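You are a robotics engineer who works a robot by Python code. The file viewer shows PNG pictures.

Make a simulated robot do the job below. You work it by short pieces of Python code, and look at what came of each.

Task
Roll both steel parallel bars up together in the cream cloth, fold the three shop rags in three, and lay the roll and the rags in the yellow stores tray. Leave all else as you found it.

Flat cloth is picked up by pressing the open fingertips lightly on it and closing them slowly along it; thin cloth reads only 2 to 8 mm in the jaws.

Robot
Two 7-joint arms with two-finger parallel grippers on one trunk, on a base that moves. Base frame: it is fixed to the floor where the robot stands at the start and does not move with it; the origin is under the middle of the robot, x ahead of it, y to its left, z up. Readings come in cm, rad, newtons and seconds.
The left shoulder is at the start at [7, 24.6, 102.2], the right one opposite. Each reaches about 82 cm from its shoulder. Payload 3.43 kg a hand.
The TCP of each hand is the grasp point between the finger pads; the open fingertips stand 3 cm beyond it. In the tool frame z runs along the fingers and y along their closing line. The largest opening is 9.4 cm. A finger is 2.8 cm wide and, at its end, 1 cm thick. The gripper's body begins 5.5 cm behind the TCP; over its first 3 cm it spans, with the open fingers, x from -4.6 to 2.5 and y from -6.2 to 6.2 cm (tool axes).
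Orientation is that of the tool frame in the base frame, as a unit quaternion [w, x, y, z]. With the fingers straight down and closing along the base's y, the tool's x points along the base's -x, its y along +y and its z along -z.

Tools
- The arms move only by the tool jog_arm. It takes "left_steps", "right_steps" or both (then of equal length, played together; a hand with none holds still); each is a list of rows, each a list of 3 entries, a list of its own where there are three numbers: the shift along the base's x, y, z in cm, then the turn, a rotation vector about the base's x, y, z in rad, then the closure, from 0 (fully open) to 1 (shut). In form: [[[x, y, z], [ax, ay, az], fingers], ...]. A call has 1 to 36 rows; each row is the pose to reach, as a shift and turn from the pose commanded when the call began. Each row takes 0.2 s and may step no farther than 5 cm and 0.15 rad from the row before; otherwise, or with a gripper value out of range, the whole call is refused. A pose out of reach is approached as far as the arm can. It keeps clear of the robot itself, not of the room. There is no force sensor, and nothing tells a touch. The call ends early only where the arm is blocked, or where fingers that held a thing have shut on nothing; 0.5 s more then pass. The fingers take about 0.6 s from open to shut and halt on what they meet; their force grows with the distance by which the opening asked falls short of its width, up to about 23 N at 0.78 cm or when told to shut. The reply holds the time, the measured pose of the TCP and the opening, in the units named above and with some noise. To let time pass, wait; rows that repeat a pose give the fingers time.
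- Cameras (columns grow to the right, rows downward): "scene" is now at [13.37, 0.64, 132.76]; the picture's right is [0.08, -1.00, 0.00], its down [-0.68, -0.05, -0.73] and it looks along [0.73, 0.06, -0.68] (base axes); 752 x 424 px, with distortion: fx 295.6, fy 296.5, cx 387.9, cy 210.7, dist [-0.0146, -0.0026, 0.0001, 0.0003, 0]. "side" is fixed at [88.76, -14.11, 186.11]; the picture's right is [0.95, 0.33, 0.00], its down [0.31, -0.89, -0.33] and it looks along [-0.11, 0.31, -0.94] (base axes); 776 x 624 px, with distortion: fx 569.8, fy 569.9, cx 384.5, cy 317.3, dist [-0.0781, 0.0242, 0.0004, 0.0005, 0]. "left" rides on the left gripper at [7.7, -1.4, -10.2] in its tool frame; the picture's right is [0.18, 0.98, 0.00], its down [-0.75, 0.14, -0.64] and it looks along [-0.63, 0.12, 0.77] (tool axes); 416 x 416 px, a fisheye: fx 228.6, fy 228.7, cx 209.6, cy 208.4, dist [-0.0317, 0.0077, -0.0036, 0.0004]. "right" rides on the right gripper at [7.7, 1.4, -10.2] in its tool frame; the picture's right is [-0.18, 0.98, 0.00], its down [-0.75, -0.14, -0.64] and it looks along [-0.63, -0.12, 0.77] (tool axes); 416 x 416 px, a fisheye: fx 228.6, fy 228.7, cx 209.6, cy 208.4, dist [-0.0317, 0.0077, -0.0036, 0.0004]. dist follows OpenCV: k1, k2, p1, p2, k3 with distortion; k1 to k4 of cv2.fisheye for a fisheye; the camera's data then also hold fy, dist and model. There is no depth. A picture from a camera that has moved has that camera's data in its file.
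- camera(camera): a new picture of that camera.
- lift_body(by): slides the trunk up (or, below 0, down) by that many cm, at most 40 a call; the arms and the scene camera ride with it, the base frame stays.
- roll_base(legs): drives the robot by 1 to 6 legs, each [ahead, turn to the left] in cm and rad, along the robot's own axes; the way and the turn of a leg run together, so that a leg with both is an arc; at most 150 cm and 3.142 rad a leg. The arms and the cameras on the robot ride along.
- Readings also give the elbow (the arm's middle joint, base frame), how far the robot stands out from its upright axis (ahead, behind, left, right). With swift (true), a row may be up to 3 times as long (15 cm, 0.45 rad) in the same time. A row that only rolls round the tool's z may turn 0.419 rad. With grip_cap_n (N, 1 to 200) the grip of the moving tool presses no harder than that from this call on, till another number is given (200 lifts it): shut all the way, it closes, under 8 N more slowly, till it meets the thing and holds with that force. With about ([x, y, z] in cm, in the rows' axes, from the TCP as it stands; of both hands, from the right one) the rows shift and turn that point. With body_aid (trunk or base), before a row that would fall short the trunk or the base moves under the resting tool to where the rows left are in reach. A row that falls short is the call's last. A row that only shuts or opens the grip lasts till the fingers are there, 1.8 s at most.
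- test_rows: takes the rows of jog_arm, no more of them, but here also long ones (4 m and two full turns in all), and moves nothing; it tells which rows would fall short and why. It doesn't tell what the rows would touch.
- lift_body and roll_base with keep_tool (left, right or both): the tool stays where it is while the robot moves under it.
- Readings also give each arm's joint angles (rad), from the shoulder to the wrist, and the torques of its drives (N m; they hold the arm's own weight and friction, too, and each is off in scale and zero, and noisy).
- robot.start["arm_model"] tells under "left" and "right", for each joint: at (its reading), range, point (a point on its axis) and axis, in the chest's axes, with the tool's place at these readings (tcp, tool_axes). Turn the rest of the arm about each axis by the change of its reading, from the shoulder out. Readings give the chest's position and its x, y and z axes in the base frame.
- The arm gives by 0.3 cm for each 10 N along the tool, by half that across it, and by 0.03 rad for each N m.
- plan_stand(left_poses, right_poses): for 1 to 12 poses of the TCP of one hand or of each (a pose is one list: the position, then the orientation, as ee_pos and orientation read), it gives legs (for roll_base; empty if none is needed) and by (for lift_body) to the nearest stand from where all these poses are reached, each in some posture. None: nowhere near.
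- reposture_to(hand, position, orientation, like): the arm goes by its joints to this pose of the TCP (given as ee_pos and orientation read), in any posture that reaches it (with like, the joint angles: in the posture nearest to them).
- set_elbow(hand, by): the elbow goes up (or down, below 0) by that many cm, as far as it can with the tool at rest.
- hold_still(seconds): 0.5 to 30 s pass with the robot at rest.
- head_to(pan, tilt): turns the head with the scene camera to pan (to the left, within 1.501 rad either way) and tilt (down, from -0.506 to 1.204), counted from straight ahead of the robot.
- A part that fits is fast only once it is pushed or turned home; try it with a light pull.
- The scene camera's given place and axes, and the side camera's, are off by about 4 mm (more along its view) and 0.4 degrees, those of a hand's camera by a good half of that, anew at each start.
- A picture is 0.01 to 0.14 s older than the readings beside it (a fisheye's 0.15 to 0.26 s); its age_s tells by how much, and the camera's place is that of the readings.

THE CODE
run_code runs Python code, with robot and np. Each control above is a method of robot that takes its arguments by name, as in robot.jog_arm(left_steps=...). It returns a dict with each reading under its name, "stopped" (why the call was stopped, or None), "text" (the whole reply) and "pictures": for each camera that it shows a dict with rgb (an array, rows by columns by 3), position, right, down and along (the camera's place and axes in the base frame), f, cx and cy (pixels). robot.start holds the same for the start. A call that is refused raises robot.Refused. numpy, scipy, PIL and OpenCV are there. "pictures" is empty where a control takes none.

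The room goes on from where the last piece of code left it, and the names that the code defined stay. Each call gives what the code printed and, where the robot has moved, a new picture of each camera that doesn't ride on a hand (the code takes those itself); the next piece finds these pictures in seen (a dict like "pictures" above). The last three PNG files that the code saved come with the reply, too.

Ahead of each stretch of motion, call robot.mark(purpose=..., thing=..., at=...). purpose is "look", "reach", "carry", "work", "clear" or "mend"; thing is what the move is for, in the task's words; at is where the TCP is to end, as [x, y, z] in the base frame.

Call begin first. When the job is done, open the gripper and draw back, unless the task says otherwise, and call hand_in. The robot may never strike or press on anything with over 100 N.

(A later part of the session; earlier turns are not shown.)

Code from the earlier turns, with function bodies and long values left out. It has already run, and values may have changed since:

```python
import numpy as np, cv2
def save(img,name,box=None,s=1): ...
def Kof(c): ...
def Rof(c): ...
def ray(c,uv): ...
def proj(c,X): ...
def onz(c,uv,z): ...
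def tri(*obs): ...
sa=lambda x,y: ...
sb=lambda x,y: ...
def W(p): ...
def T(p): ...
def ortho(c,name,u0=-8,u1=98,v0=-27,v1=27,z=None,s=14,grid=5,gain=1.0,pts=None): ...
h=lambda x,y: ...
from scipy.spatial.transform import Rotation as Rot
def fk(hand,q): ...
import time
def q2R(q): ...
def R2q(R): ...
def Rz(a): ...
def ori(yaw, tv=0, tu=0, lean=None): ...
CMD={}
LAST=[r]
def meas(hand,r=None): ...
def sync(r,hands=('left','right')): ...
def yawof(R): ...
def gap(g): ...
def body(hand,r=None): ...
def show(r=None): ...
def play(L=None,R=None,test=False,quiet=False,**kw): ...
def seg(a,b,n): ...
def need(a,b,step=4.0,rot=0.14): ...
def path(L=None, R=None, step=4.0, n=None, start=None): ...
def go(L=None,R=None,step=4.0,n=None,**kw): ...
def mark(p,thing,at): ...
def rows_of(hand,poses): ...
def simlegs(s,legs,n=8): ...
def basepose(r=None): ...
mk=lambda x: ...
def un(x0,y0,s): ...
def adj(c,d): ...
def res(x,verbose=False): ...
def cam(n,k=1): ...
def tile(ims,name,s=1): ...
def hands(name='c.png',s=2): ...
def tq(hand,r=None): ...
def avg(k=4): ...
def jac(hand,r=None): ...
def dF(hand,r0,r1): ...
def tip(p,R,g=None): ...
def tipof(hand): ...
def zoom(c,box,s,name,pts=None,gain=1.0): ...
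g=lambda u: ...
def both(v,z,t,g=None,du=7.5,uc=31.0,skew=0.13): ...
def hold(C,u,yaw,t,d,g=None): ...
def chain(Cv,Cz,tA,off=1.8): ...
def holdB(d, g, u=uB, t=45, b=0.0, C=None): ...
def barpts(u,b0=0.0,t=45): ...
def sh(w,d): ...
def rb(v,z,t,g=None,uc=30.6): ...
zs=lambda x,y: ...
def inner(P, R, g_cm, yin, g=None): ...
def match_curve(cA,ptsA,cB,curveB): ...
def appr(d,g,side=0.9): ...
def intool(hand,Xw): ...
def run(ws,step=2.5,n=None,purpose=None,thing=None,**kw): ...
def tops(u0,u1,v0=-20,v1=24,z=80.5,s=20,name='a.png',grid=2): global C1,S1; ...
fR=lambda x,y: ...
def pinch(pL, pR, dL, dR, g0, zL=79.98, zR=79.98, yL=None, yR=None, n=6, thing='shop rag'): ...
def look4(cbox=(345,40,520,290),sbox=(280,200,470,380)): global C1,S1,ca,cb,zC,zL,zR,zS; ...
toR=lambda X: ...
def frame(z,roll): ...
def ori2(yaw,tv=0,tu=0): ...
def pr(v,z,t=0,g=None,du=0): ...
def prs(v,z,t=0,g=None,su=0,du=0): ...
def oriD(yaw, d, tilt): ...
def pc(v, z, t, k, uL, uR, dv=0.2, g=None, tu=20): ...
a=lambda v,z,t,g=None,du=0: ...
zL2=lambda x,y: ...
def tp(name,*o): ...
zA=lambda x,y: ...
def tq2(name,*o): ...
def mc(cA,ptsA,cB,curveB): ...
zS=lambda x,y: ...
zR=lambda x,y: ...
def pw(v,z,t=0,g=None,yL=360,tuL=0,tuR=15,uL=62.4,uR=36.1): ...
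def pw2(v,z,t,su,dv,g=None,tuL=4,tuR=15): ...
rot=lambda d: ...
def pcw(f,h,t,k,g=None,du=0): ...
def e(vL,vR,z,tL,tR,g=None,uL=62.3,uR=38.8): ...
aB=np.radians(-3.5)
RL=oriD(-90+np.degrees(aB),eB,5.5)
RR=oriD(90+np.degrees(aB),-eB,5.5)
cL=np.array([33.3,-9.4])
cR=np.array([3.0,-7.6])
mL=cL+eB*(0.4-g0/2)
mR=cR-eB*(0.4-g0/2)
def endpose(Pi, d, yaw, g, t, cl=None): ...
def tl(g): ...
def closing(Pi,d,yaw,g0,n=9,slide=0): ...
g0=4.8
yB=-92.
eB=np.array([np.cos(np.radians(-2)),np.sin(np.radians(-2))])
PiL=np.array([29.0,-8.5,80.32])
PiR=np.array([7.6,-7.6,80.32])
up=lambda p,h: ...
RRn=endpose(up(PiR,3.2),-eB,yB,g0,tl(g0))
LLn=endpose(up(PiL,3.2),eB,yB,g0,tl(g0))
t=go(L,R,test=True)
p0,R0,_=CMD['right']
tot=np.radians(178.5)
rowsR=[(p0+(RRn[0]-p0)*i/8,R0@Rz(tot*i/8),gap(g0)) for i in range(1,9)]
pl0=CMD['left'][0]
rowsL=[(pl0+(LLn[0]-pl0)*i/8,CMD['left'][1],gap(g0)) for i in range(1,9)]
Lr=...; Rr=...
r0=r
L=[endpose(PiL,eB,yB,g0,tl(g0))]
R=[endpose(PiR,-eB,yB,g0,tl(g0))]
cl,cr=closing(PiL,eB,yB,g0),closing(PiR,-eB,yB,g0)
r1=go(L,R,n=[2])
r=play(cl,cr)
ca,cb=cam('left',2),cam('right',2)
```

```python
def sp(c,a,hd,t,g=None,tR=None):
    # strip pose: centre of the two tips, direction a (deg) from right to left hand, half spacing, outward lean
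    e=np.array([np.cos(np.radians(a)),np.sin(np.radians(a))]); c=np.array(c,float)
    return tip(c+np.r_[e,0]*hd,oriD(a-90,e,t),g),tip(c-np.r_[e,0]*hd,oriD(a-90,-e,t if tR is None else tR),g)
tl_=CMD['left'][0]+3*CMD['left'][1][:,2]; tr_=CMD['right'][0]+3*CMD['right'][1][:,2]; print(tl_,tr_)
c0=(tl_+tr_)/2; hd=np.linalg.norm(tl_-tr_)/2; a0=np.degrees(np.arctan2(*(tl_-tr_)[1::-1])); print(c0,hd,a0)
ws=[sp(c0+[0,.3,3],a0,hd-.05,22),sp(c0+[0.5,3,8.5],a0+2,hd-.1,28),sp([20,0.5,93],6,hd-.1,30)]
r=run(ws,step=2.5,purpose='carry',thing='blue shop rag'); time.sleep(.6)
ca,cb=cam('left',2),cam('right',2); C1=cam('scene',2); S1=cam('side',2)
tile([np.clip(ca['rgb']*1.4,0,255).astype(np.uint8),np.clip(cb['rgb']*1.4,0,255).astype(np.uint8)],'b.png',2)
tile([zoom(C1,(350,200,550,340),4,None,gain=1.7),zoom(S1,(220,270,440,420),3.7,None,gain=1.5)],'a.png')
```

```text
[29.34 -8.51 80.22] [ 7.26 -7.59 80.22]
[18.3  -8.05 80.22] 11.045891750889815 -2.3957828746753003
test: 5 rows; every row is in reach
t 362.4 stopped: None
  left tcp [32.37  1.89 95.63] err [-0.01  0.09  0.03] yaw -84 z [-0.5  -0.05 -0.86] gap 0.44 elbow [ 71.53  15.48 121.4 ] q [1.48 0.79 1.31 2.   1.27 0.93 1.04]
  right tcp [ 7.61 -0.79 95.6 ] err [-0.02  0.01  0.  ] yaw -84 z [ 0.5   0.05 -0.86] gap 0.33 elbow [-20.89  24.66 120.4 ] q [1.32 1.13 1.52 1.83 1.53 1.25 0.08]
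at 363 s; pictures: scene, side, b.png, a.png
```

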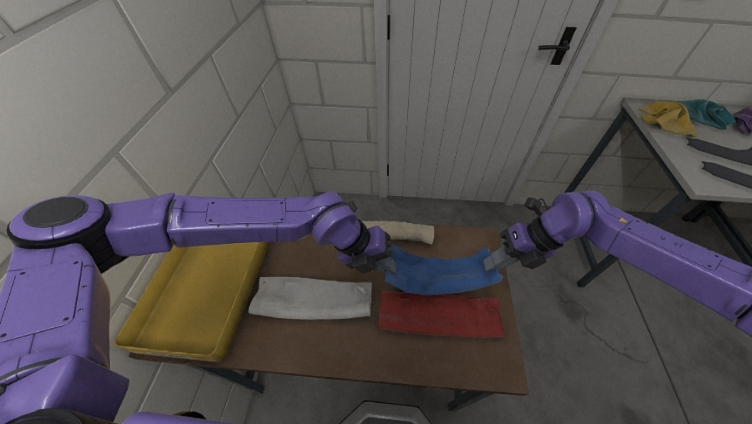

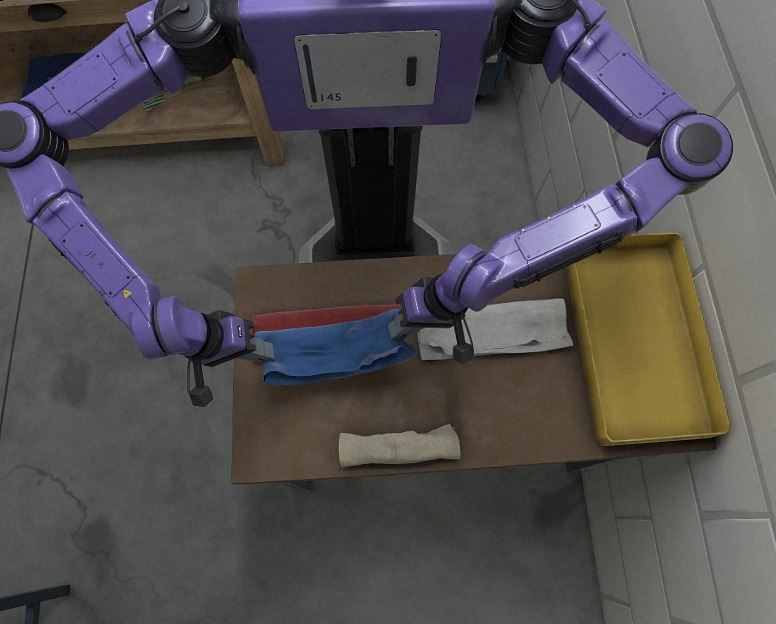

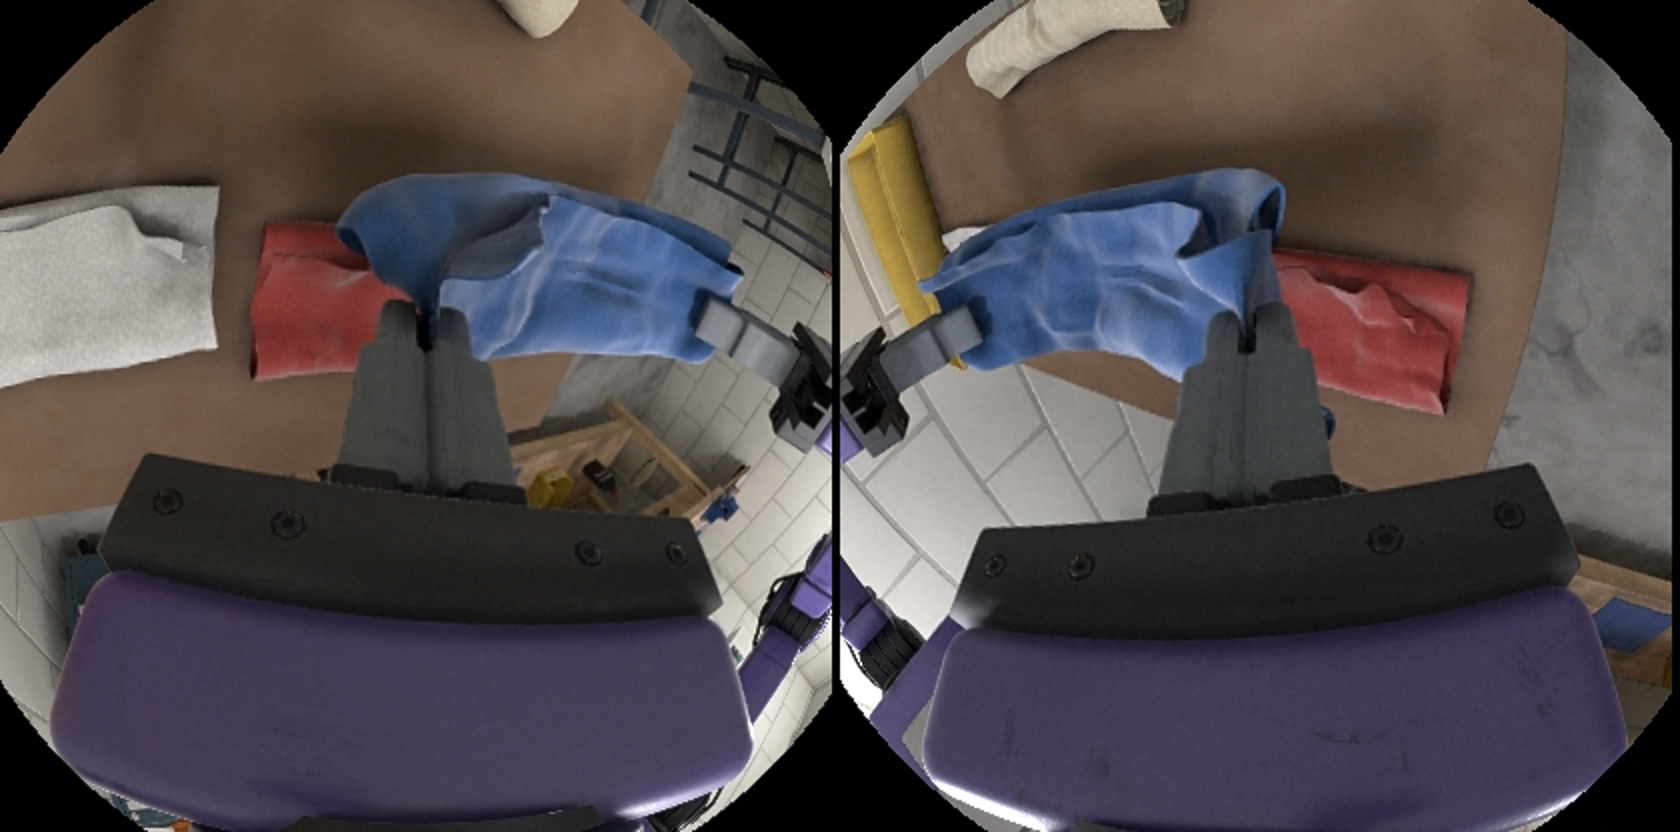

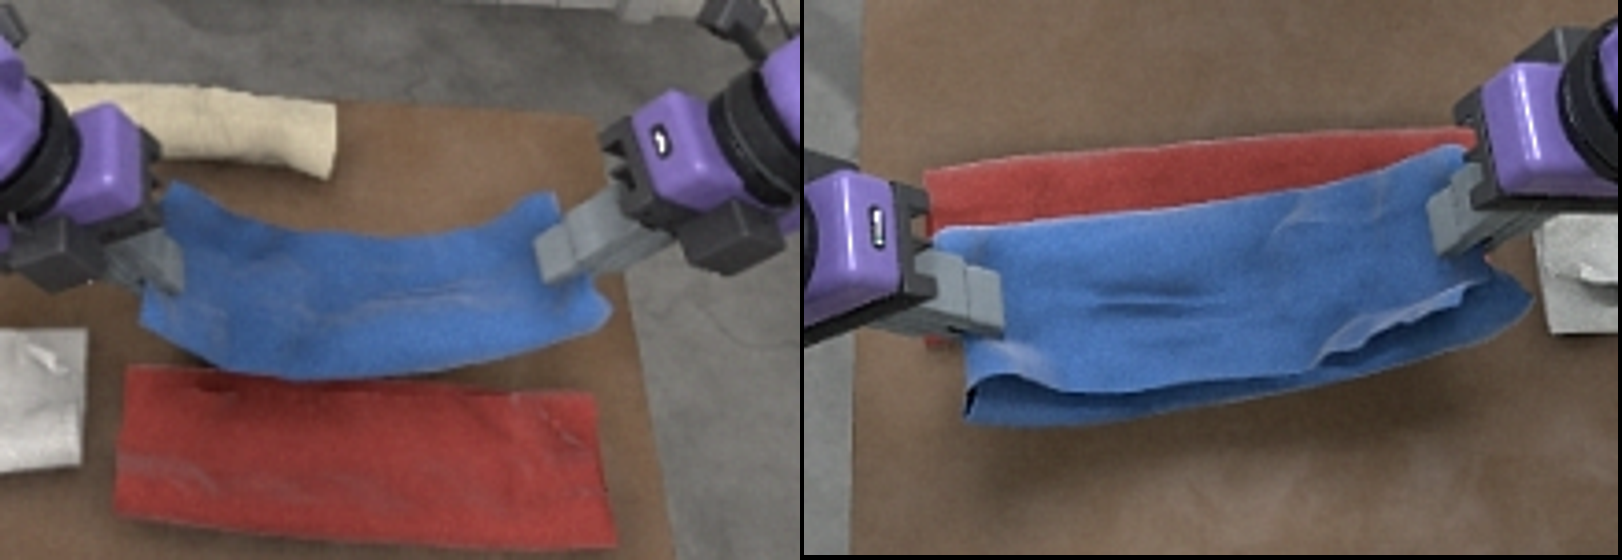

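```python
zC=un(350,200,4); zS=lambda x,y: un(220,270,3.7)(x-804,y); hL=lambda x,y:((x+.5)/2-.5,(y+.5)/2-.5); hR=lambda x,y: hL(x-840,y)
tp('far right corner',(S1,zS(966,418)),(cb,hR(1275,190)),(C1,zC(552,192)))
tp('far left corner',(S1,zS(1532,300)),(ca,hL(338,230)),(C1,zC(175,182)))
match_curve(S1,[zS(*p) for p in [(1100,422),(1200,405),(1300,385),(1400,358)]],C1,[zC(*p) for p in [(552,192),(490,225),(400,238),(300,235),(240,215),(175,182)]])
match_curve(S1,[zS(*p) for p in [(1050,222),(1200,208),(1330,188)]],C1,[zC(*p) for p in [(610,320),(530,350),(400,378),(290,378),(210,360),(140,320)]])
s=basepose(); print(s,np.degrees(s[2]))
legs=[[10.0,np.radians(61)]]; sim=simlegs(s,legs); print(sim[-1],np.degrees(sim[-1][2]))
pts={'Lelb':T(LAST[0]['left_elbow'])[:2],'Lcam':T(ca['position'])[:2],'Lwrist':body('left')[6][:2],'Relb':T(LAST[0]['right_elbow'])[:2],'Ltip':(CMD['left'][0]+3*CMD['left'][1][:,2])[:2],'Rtip':(CMD['right'][0]+3*CMD['right'][1][:,2])[:2]}
for k,p in pts.items():
    o=[np.array(q[:2])+Rz(q[2]-s[2])[:2,:2]@(p-np.array(s[:2])) for q in sim]; print(k,'max u',np.max([x[0] for x in o]).round(1),'end',o[-1])
```

```text
far right corner [ 8.31 -5.71 92.93] [0.03, 0.13, 0.16]
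far left corner [33.3  -2.6  94.62] [0.99, 1.79, 2.7]
[13.78 -5.21 88.61] [0.01, 0.01]
[18.51 -4.59 88.28] [0.01, 0.01]
[23.33 -4.08 88.99] [0.01, 0.01]
[28.13 -3.88 92.15] [0.01, 0.01]
[11.9   4.01 91.28] [0.01, 0.01]
[18.9   4.98 89.19] [0.01, 0.01]
[25.28  5.38 89.87] [0.01, 0.01]
(np.float64(28.889665849822727), np.float64(45.427193497193755), np.float64(-1.5865500583288497)) -90.90262232847766
[33.6  37.13 -0.52] -29.902622328477698
Lelb max u 82.8 end [80.46 59.91]
Lcam max u 82.9 end [82.93 21.87]
Lwrist max u 76.0 end [75.97 25.31]
Relb max u 27.6 end [ 27.63 -16.48]
Ltip max u 72.9 end [72.86 17.65]
Rtip max u 64.3 end [64.31 -2.5 ]
at 363 s; pictures: none, as the robot has not moved
```

```python
mark('carry','blue shop rag',[63,-3,95.6])
r=robot.roll_base(legs=[[3.5,0.0],[6.5,float(np.radians(61))]]); sync(r); show(r); s=basepose(); print(s,np.degrees(s[2]), r['text'][:200])
tl_=CMD['left'][0]+3*CMD['left'][1][:,2]; tr_=CMD['right'][0]+3*CMD['right'][1][:,2]; c0=(tl_+tr_)/2; print(tl_,tr_,np.linalg.norm(tl_-tr_)/2,np.degrees(np.arctan2(*(tl_-tr_)[1::-1])))
hdc=10.95
ws=[sp([71,4,93],80,hdc,27),sp([73.3,1.3,91],90,hdc,24),sp([73.3,1.3,86],90,hdc+.1,22),sp([73.3,1.3,81.6],90,hdc+.25,20)]
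t=go([w[0] for w in ws],[w[1] for w in ws],step=4.5,test=True)
ca,cb=cam('left',2),cam('right',2)
tile([np.clip(ca['rgb']*1.4,0,255).astype(np.uint8),np.clip(cb['rgb']*1.4,0,255).astype(np.uint8)],'b.png',2)
```

```text
t 366.3 stopped: None
  left tcp [71.97 18.83 95.62] err [0. 0. 0.] yaw -23 z [-0.19 -0.46 -0.86] gap 0.44 elbow [ 78.57  59.8  121.4 ] q [1.48 0.79 1.31 1.99 1.28 0.93 1.04]
  right tcp [62.58 -4.17 95.58] err [0. 0. 0.] yaw -22 z [ 0.19  0.47 -0.86] gap 0.3 elbow [ 26.76 -17.17 120.4 ] q [1.32 1.12 1.52 1.83 1.54 1.26 0.07]
(np.float64(31.985077931407055), np.float64(36.501386864447234), np.float64(-0.5111202813624548)) -29.28503494560781 t: 366.3
left_ee_pos: [111.72, 46.56, 95.62]
left_orientation: [0.26, 0.966, 0.002, -0.001]
left_finger_gap: 0.44
left_joint angles: [1.478, 0.785, 1.312, 1.993, 1.279, 0.927, 1.038]
left_joint torque
[71.39 17.44 93.03] [63.14 -2.76 92.99] 10.911508781279736 67.80044609844977
test: 7 rows; every row is in reach
at 366 s; pictures: scene, side, b.png
```

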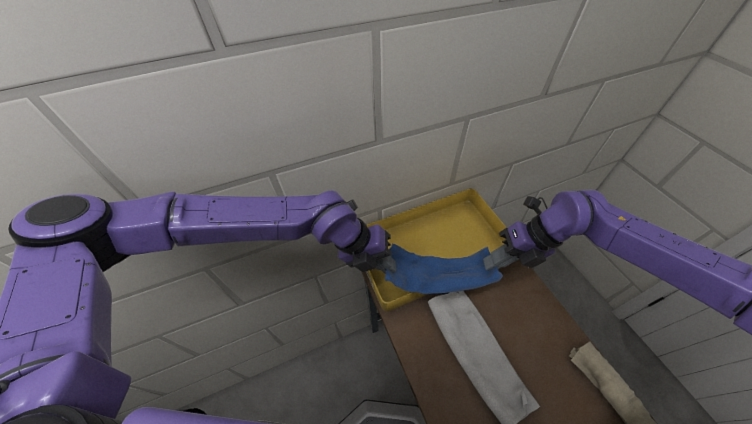

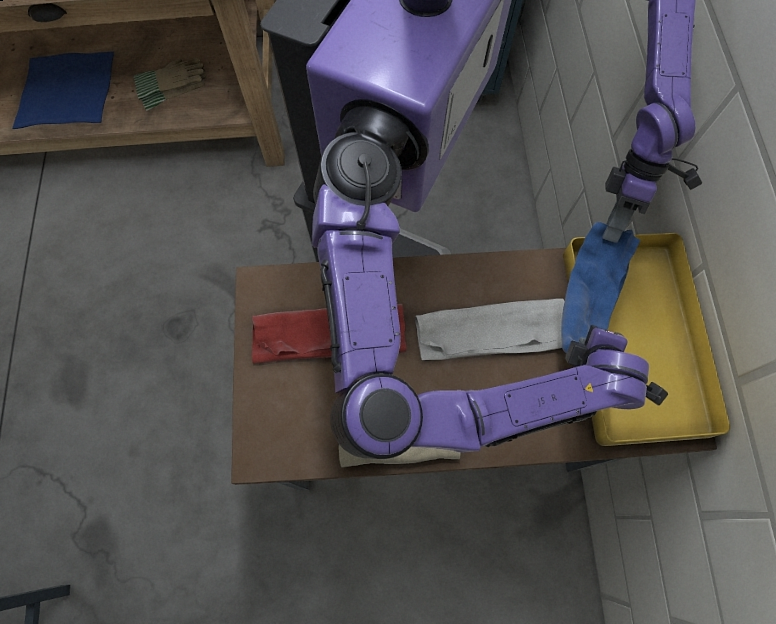

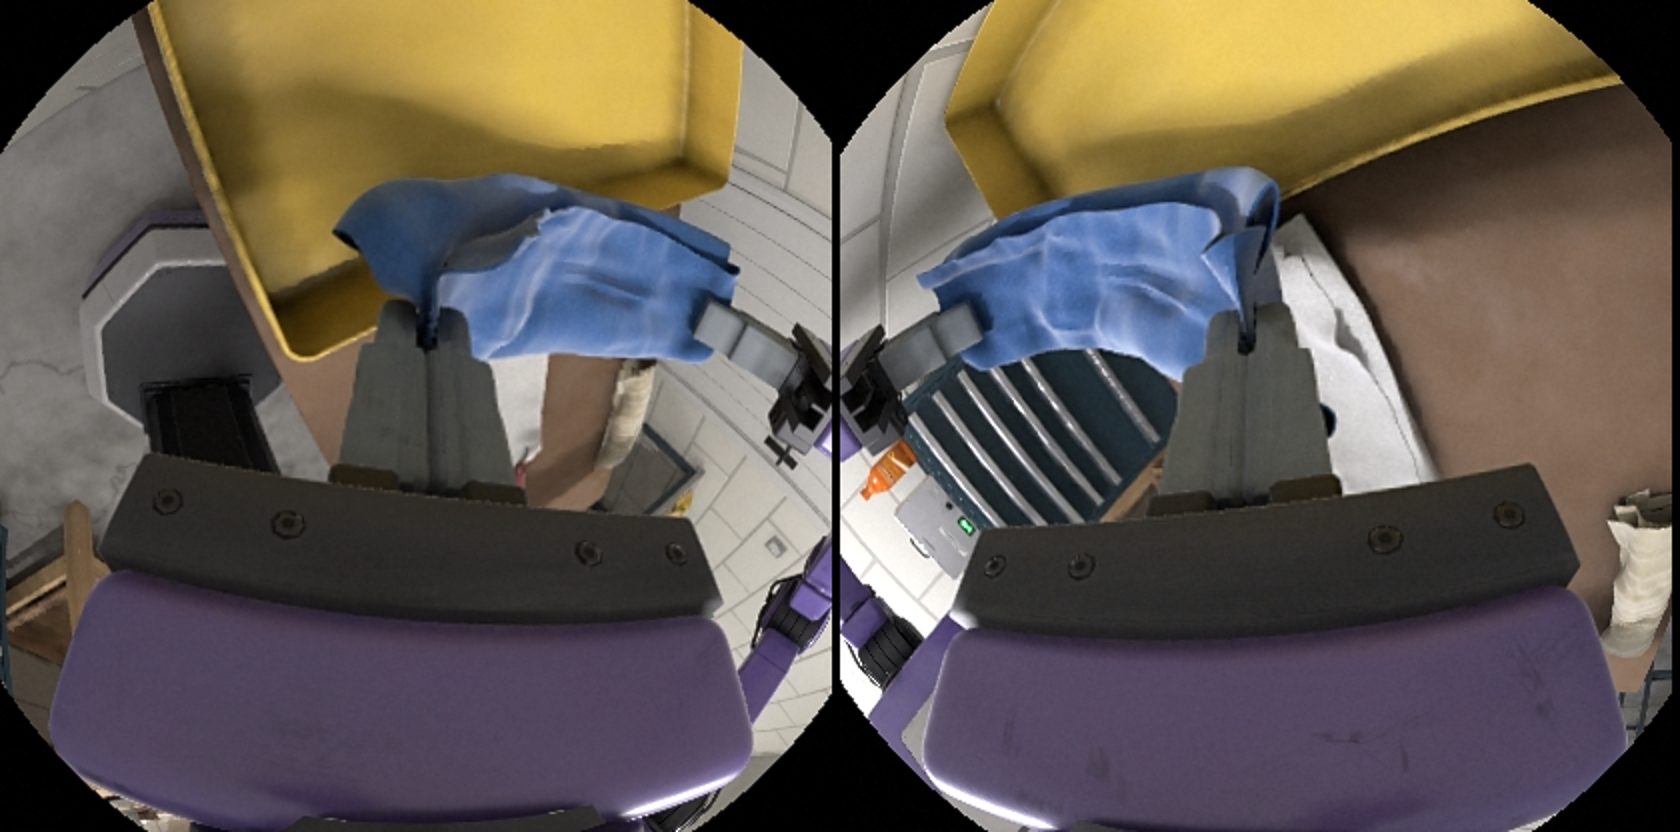

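```python
ws=[sp([71,4,93],80,hdc,27),sp([73.1,1.3,91.5],90,hdc+.1,24),sp([73.1,1.3,85.5],90,hdc+.2,22),sp([73.1,1.3,81.5],90,hdc+.4,20)]
r0=LAST[0]
r=run(ws,step=2.5,purpose='carry',thing='blue shop rag'); time.sleep(.6)
ca,cb=cam('left',2),cam('right',2)
tile([np.clip(ca['rgb']*1.3,0,255).astype(np.uint8),np.clip(cb['rgb']*1.3,0,255).astype(np.uint8)],'b.png',2)
tops(60,94,-22,24,z=81,s=19)
```

```text
test: 7 rows; every row is in reach
t 369.1 stopped: None
  left tcp [73.08 13.71 84.36] err [-0.02  0.03  0.04] yaw -0 z [ 0.   -0.34 -0.94] gap 0.44 elbow [ 77.88  50.11 116.7 ] q [1.33 0.43 1.22 1.65 0.92 0.95 1.64]
  right tcp [ 73.06 -10.97  84.39] err [-0.04  0.1   0.07] yaw -0 z [ 0.    0.34 -0.94] gap 0.3 elbow [ 43.06 -10.33 115.7 ] q [ 1.27  0.48  1.4   0.83  1.53  1.45 -0.69]
at 369 s; pictures: scene, side, b.png, a.png
```

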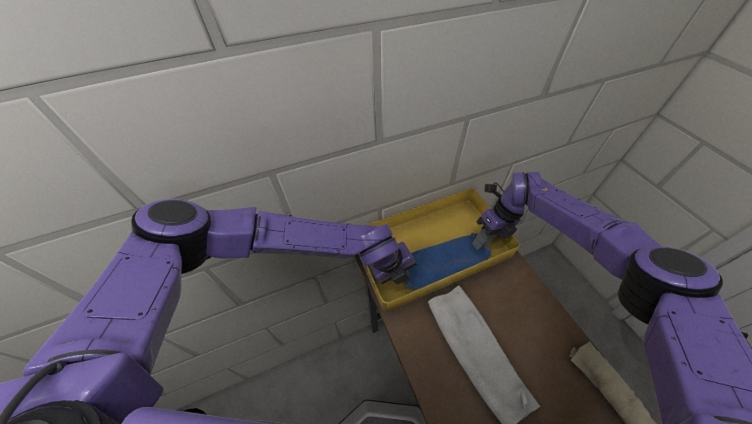

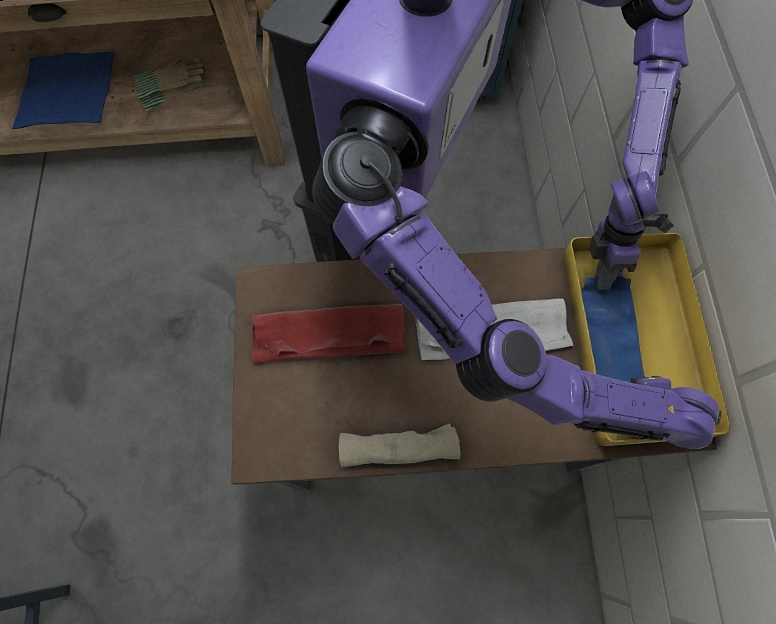

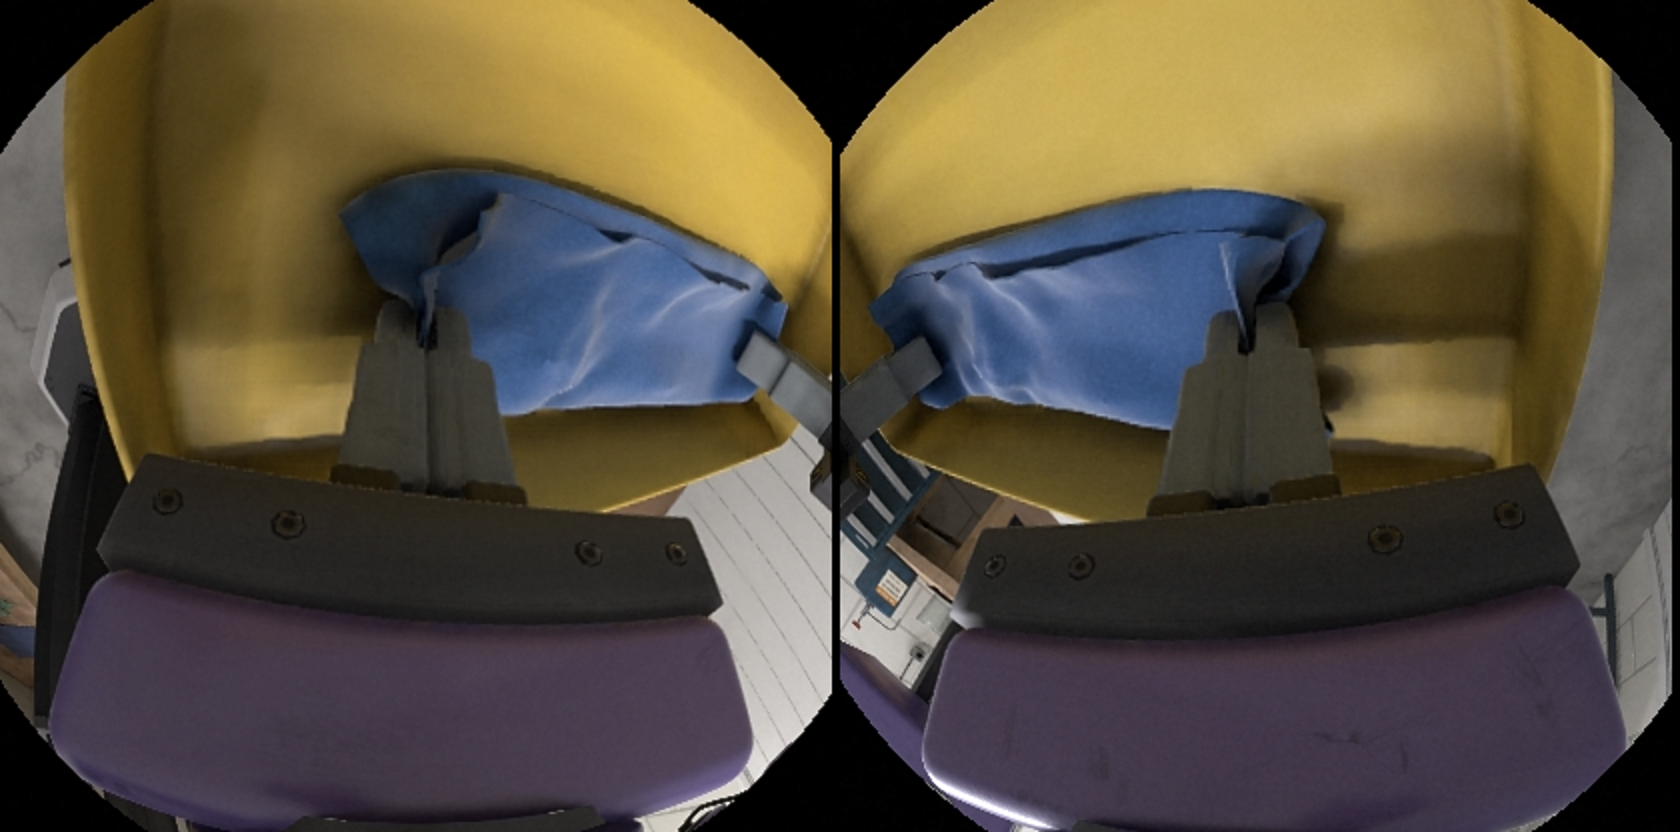

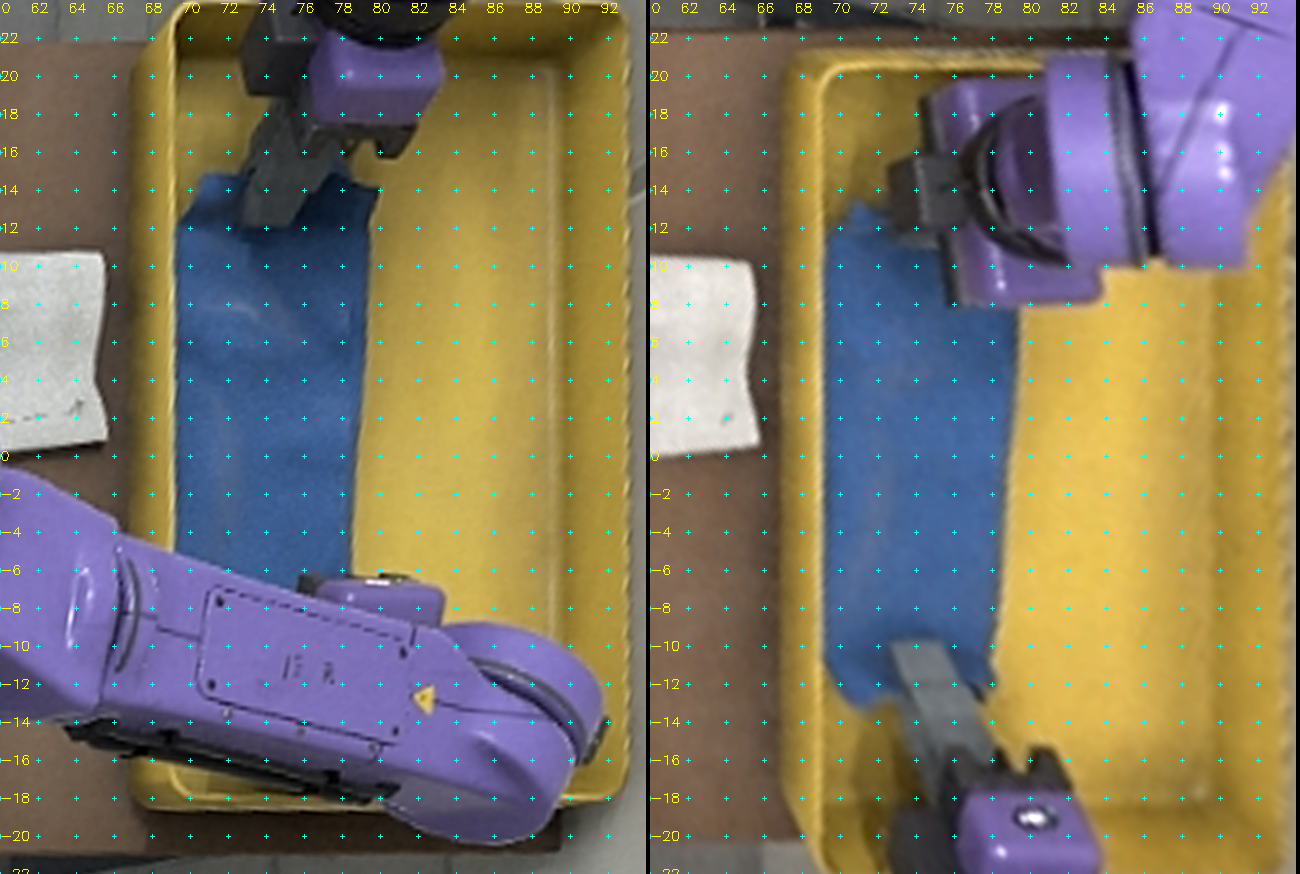

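```python
def rel(u,vc,hd,z,t,g,uR=None,zR=None):
    # hd: half distance of the inner pad edges
    return endpose([u,vc+hd,z],np.array([0,1.]),0,g,t),endpose([u if uR is None else uR,vc-hd,z if zR is None else zR],np.array([0,-1.]),0,g,t)
ws=[rel(73.1,1.3,11.15,81.5,14,2.0),rel(73.1,1.3,12.2,81.2,10,2.0),rel(73.1,1.3,14.6,81.2,7,1.8),rel(73.1,1.3,14.9,83.5,5,1.8),rel(72.5,1.3,14.3,89,5,2.2)]
r=run(ws,step=2.0,n=[3,2,4,2,2],purpose='clear',thing='blue shop rag'); time.sleep(.8)
ca,cb=cam('left',2),cam('right',2)
tile([np.clip(ca['rgb']*1.3,0,255).astype(np.uint8),np.clip(cb['rgb']*1.3,0,255).astype(np.uint8)],'b.png',2)
tops(60,94,-22,24,z=81,s=19)
```

```text
test: 6 rows; every row is in reach
t 372.4 stopped: None
  left tcp [72.46 16.96 91.92] err [-0.04  0.    0.03] yaw -0 z [ 0.   -0.09 -1.  ] gap 2.04 elbow [ 78.7   49.23 123.21] q [1.57 0.42 1.19 1.76 1.1  1.32 1.51]
  right tcp [ 72.4  -14.31  91.89] err [-0.1   0.05 -0.  ] yaw -0 z [ 0.    0.09 -1.  ] gap 2.22 elbow [ 40.71 -13.36 121.6 ] q [ 1.5   0.62  1.27  1.15  1.32  1.46 -0.44]
at 372 s; pictures: scene, side, b.png, a.png
```

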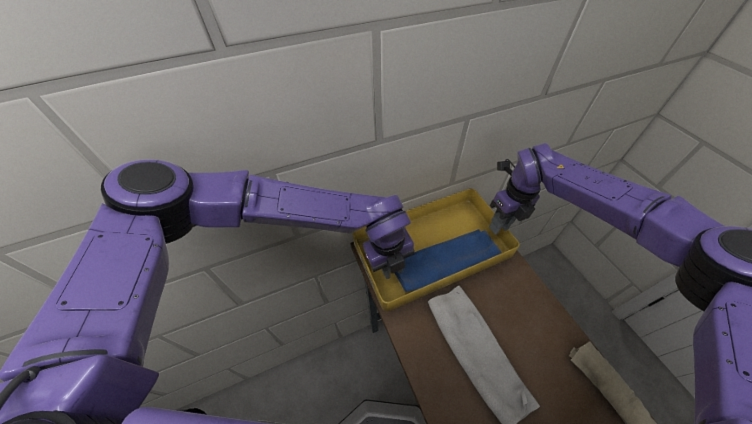

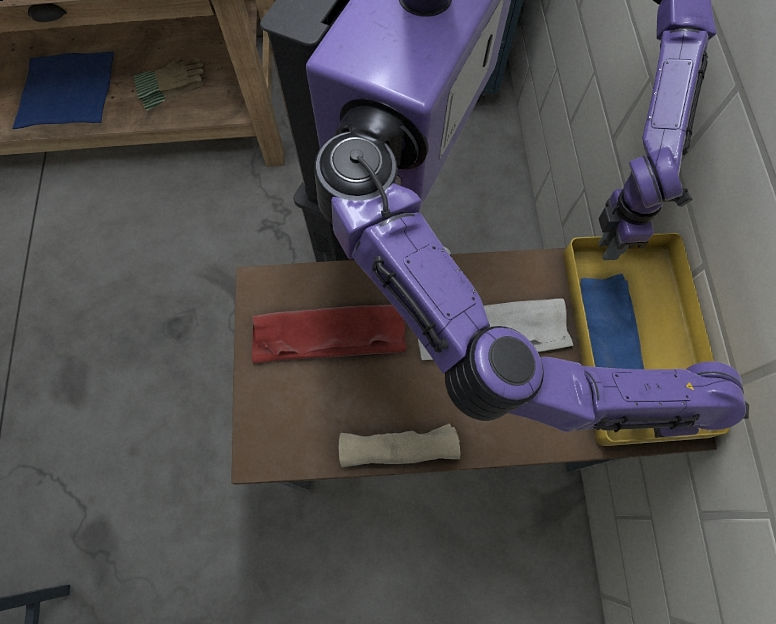

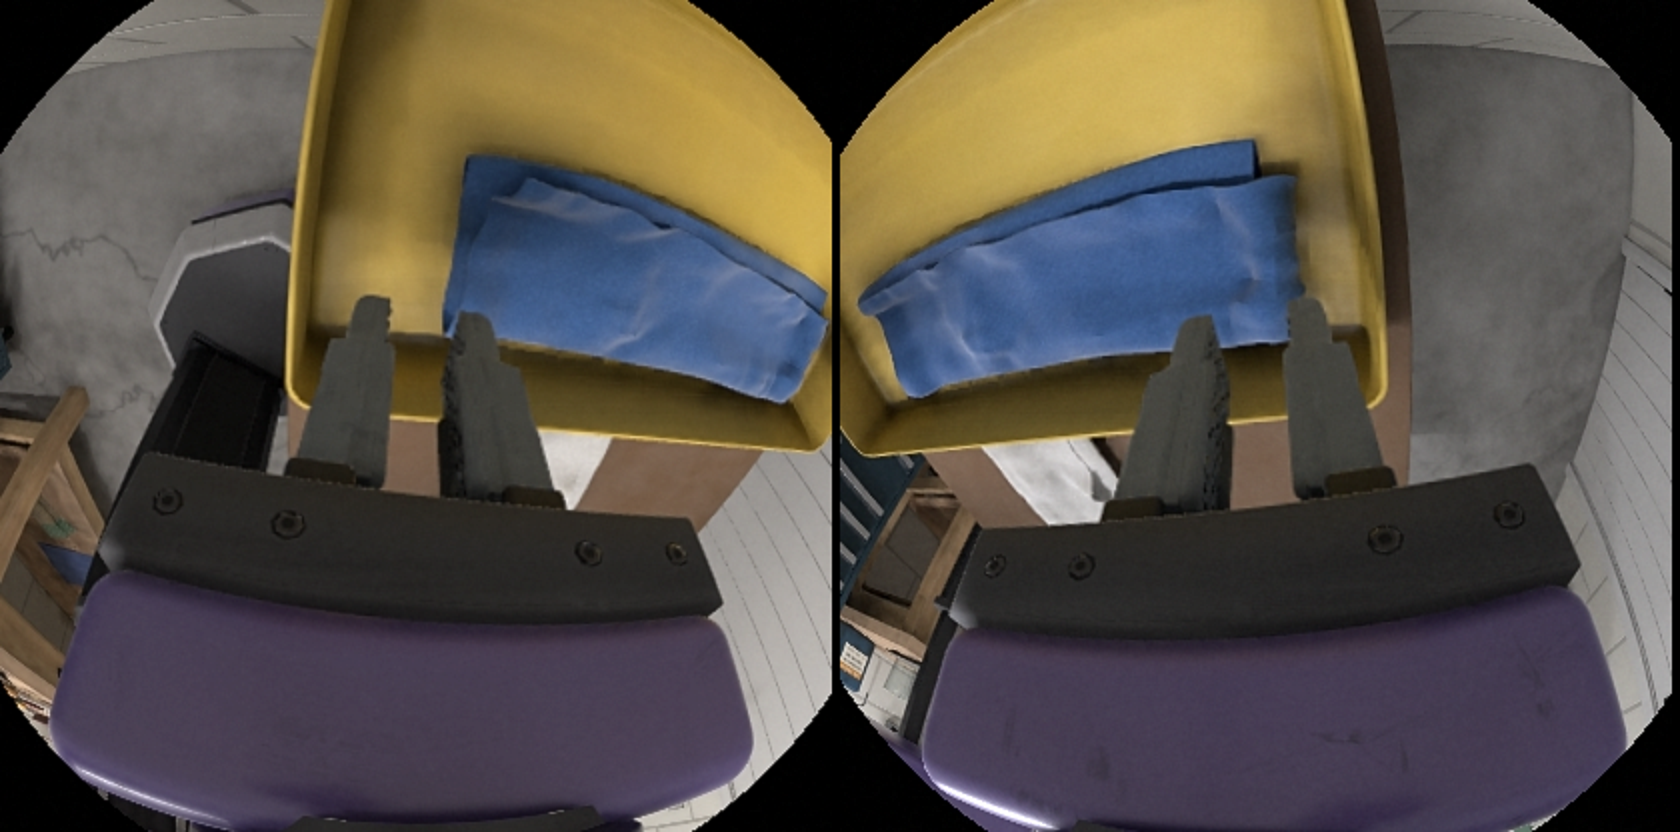

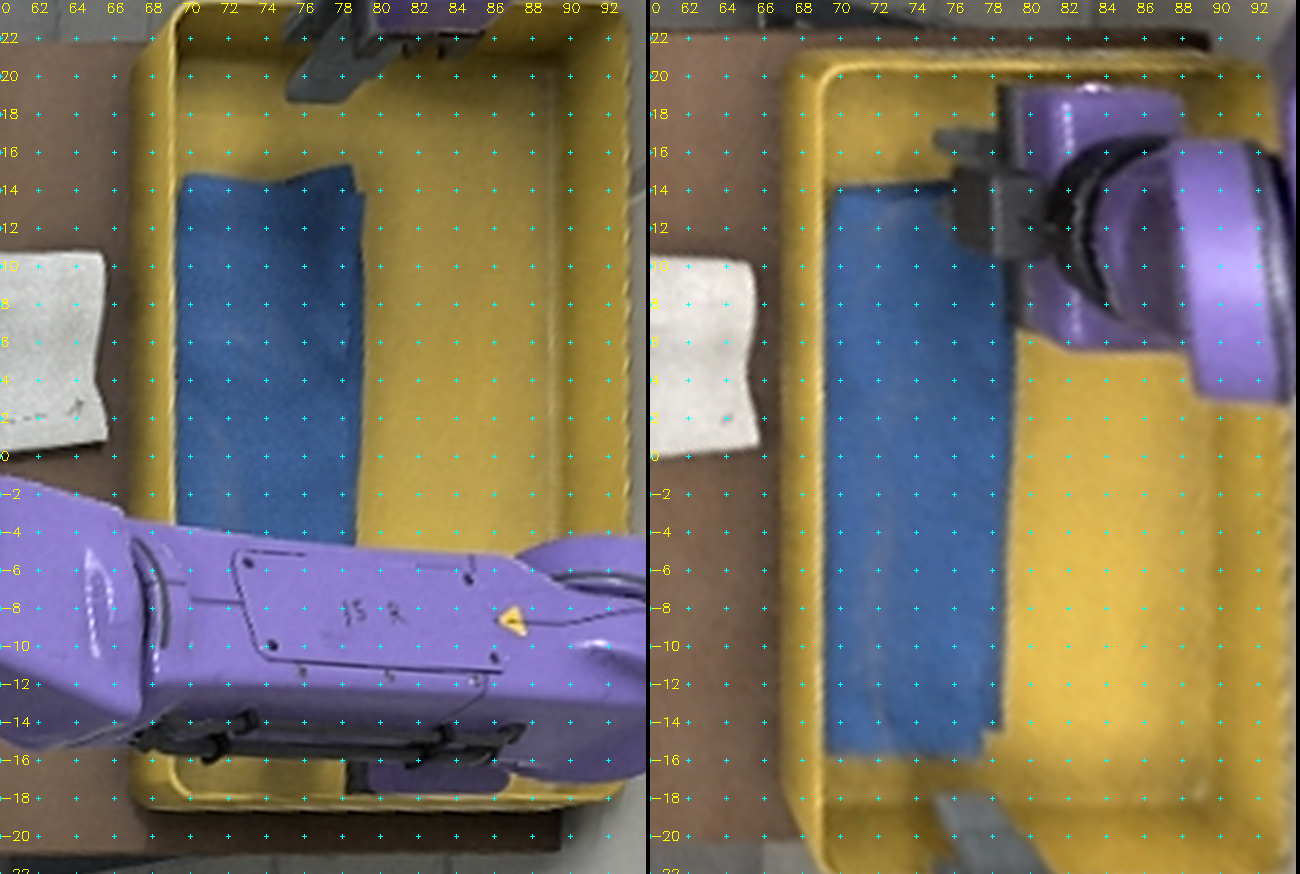

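```python
aW=3.0; eW=np.array([np.cos(np.radians(aW)),np.sin(np.radians(aW))]); yW=aW-90; g0=4.8
PiR=np.array([40.2,4.6,80.32]); PiL=np.array([57.5,5.8,80.32])
R=[endpose(up(PiR,8)+[10,-8,0],-eW,yW+40,g0,5),endpose(up(PiR,4),-eW,yW,g0,5),endpose(PiR,-eW,yW,g0,5),endpose(PiR+[-3.5,0,0],-eW,yW,.7,16),endpose(PiR+[-1,-2,6],-eW,yW,.7,20),endpose(PiR+[8,-6,12],-eW,yW+10,.7,24)]
t=go(None,R,step=4.5,test=True); print(t['text'])
```

```text
test: 19 rows; right hand would fall short: row 9, 10, 11, 12, 13, 14, 15, 16, 17, 18, 19 (row 9: joint 4 at its end (1 is at the shoulder); short by 1.7 cm and 0.07 rad; the last pose is in reach with the trunk moved by -30.0 cm; with body_aid the robot looks for a place from which the rows are in reach)
right hand would fall short: row 9, 10, 11, 12, 13, 14, 15, 16, 17, 18, 19 (row 9: joint 4 at its end (1 is at the shoulder); short by 1.7 cm and 0.07 rad; the last pose is in reach with the trunk moved by -30.0 cm; with body_aid the robot looks for a place from which the rows are in reach)
at 372 s; pictures: scene, side
```

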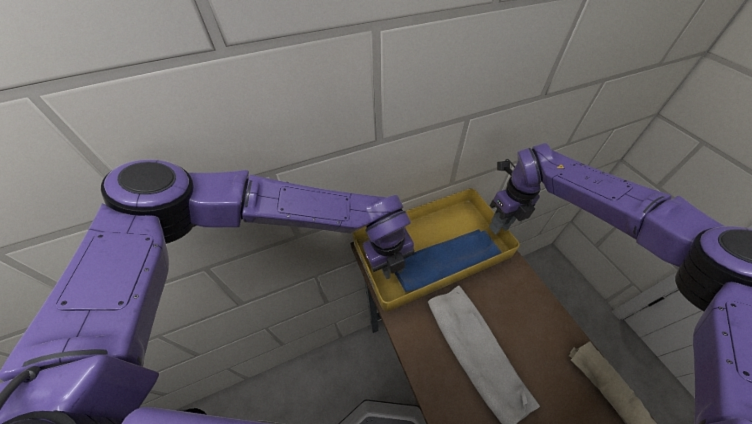

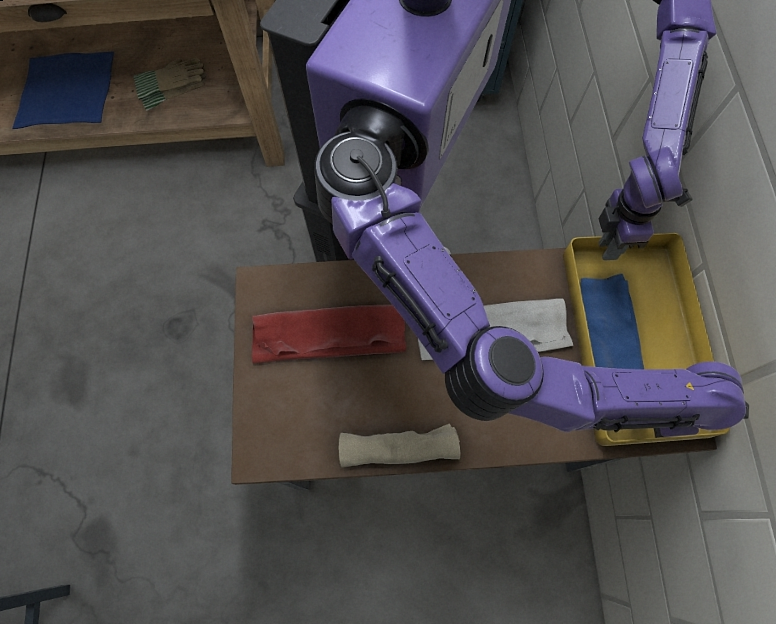

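```python
mark('reach','white shop rag',[49,-26,92])
r=robot.roll_base(legs=[[0.0,float(np.radians(-23))]]); sync(r); s=basepose(); print(s,np.degrees(s[2]), r['stopped'])
PiL=np.array([58.0,5.8,80.32])
R=[endpose(up(PiR,7)+[4,-14,0],-eW,yW+32,3.5,5),endpose(up(PiR,3.5),-eW,yW,g0,tl(g0))]
L=[endpose(up(PiL,8.5)+[1.5,-1.5,0],eW,yW+32,3.5,3),endpose(up(PiL,7.5),eW,yW,g0,2)]
t=go(L,R,step=4.5,test=True)
if 'every row' in t['text']:
    mark('reach','white shop rag',R[-1][0]); r=go(L,R,step=3.5); time.sleep(.6)
    ca,cb=cam('left',3),cam('right',3)
    tile([ortho(cb,None,31,46,-3,13,z=80.9,s=45,grid=1,gain=1.3),ortho(ca,None,54,69,-3,13,z=80.9,s=45,grid=1,gain=1.3)],'c.png')
    tile([np.clip(cb['rgb']*1.2,0,255).astype(np.uint8),np.clip(ca['rgb']*1.2,0,255).astype(np.uint8)],'b.png',2)
```

```text
(np.float64(32.00286443498964), np.float64(36.569823990996404), np.float64(-0.9156110559008077)) -52.46064917863317 None
test: 8 rows; every row is in reach
t 377.3 stopped: None
  left tcp [60.45  5.87 90.68] err [-0.05 -0.07 -0.05] yaw -87 z [-0.03 -0.   -1.  ] gap 4.85 elbow [ 79.56  29.25 125.3 ] q [1.66 0.39 1.06 1.83 1.2  1.25 0.47]
  right tcp [37.48  4.48 86.63] err [-0.07  0.02  0.02] yaw -87 z [ 0.08  0.   -1.  ] gap 4.81 elbow [  8.6  -11.09 117.5 ] q [1.25 1.   1.17 2.37 0.48 1.41 1.73]
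at 377 s; pictures: scene, side, c.png, b.png
```

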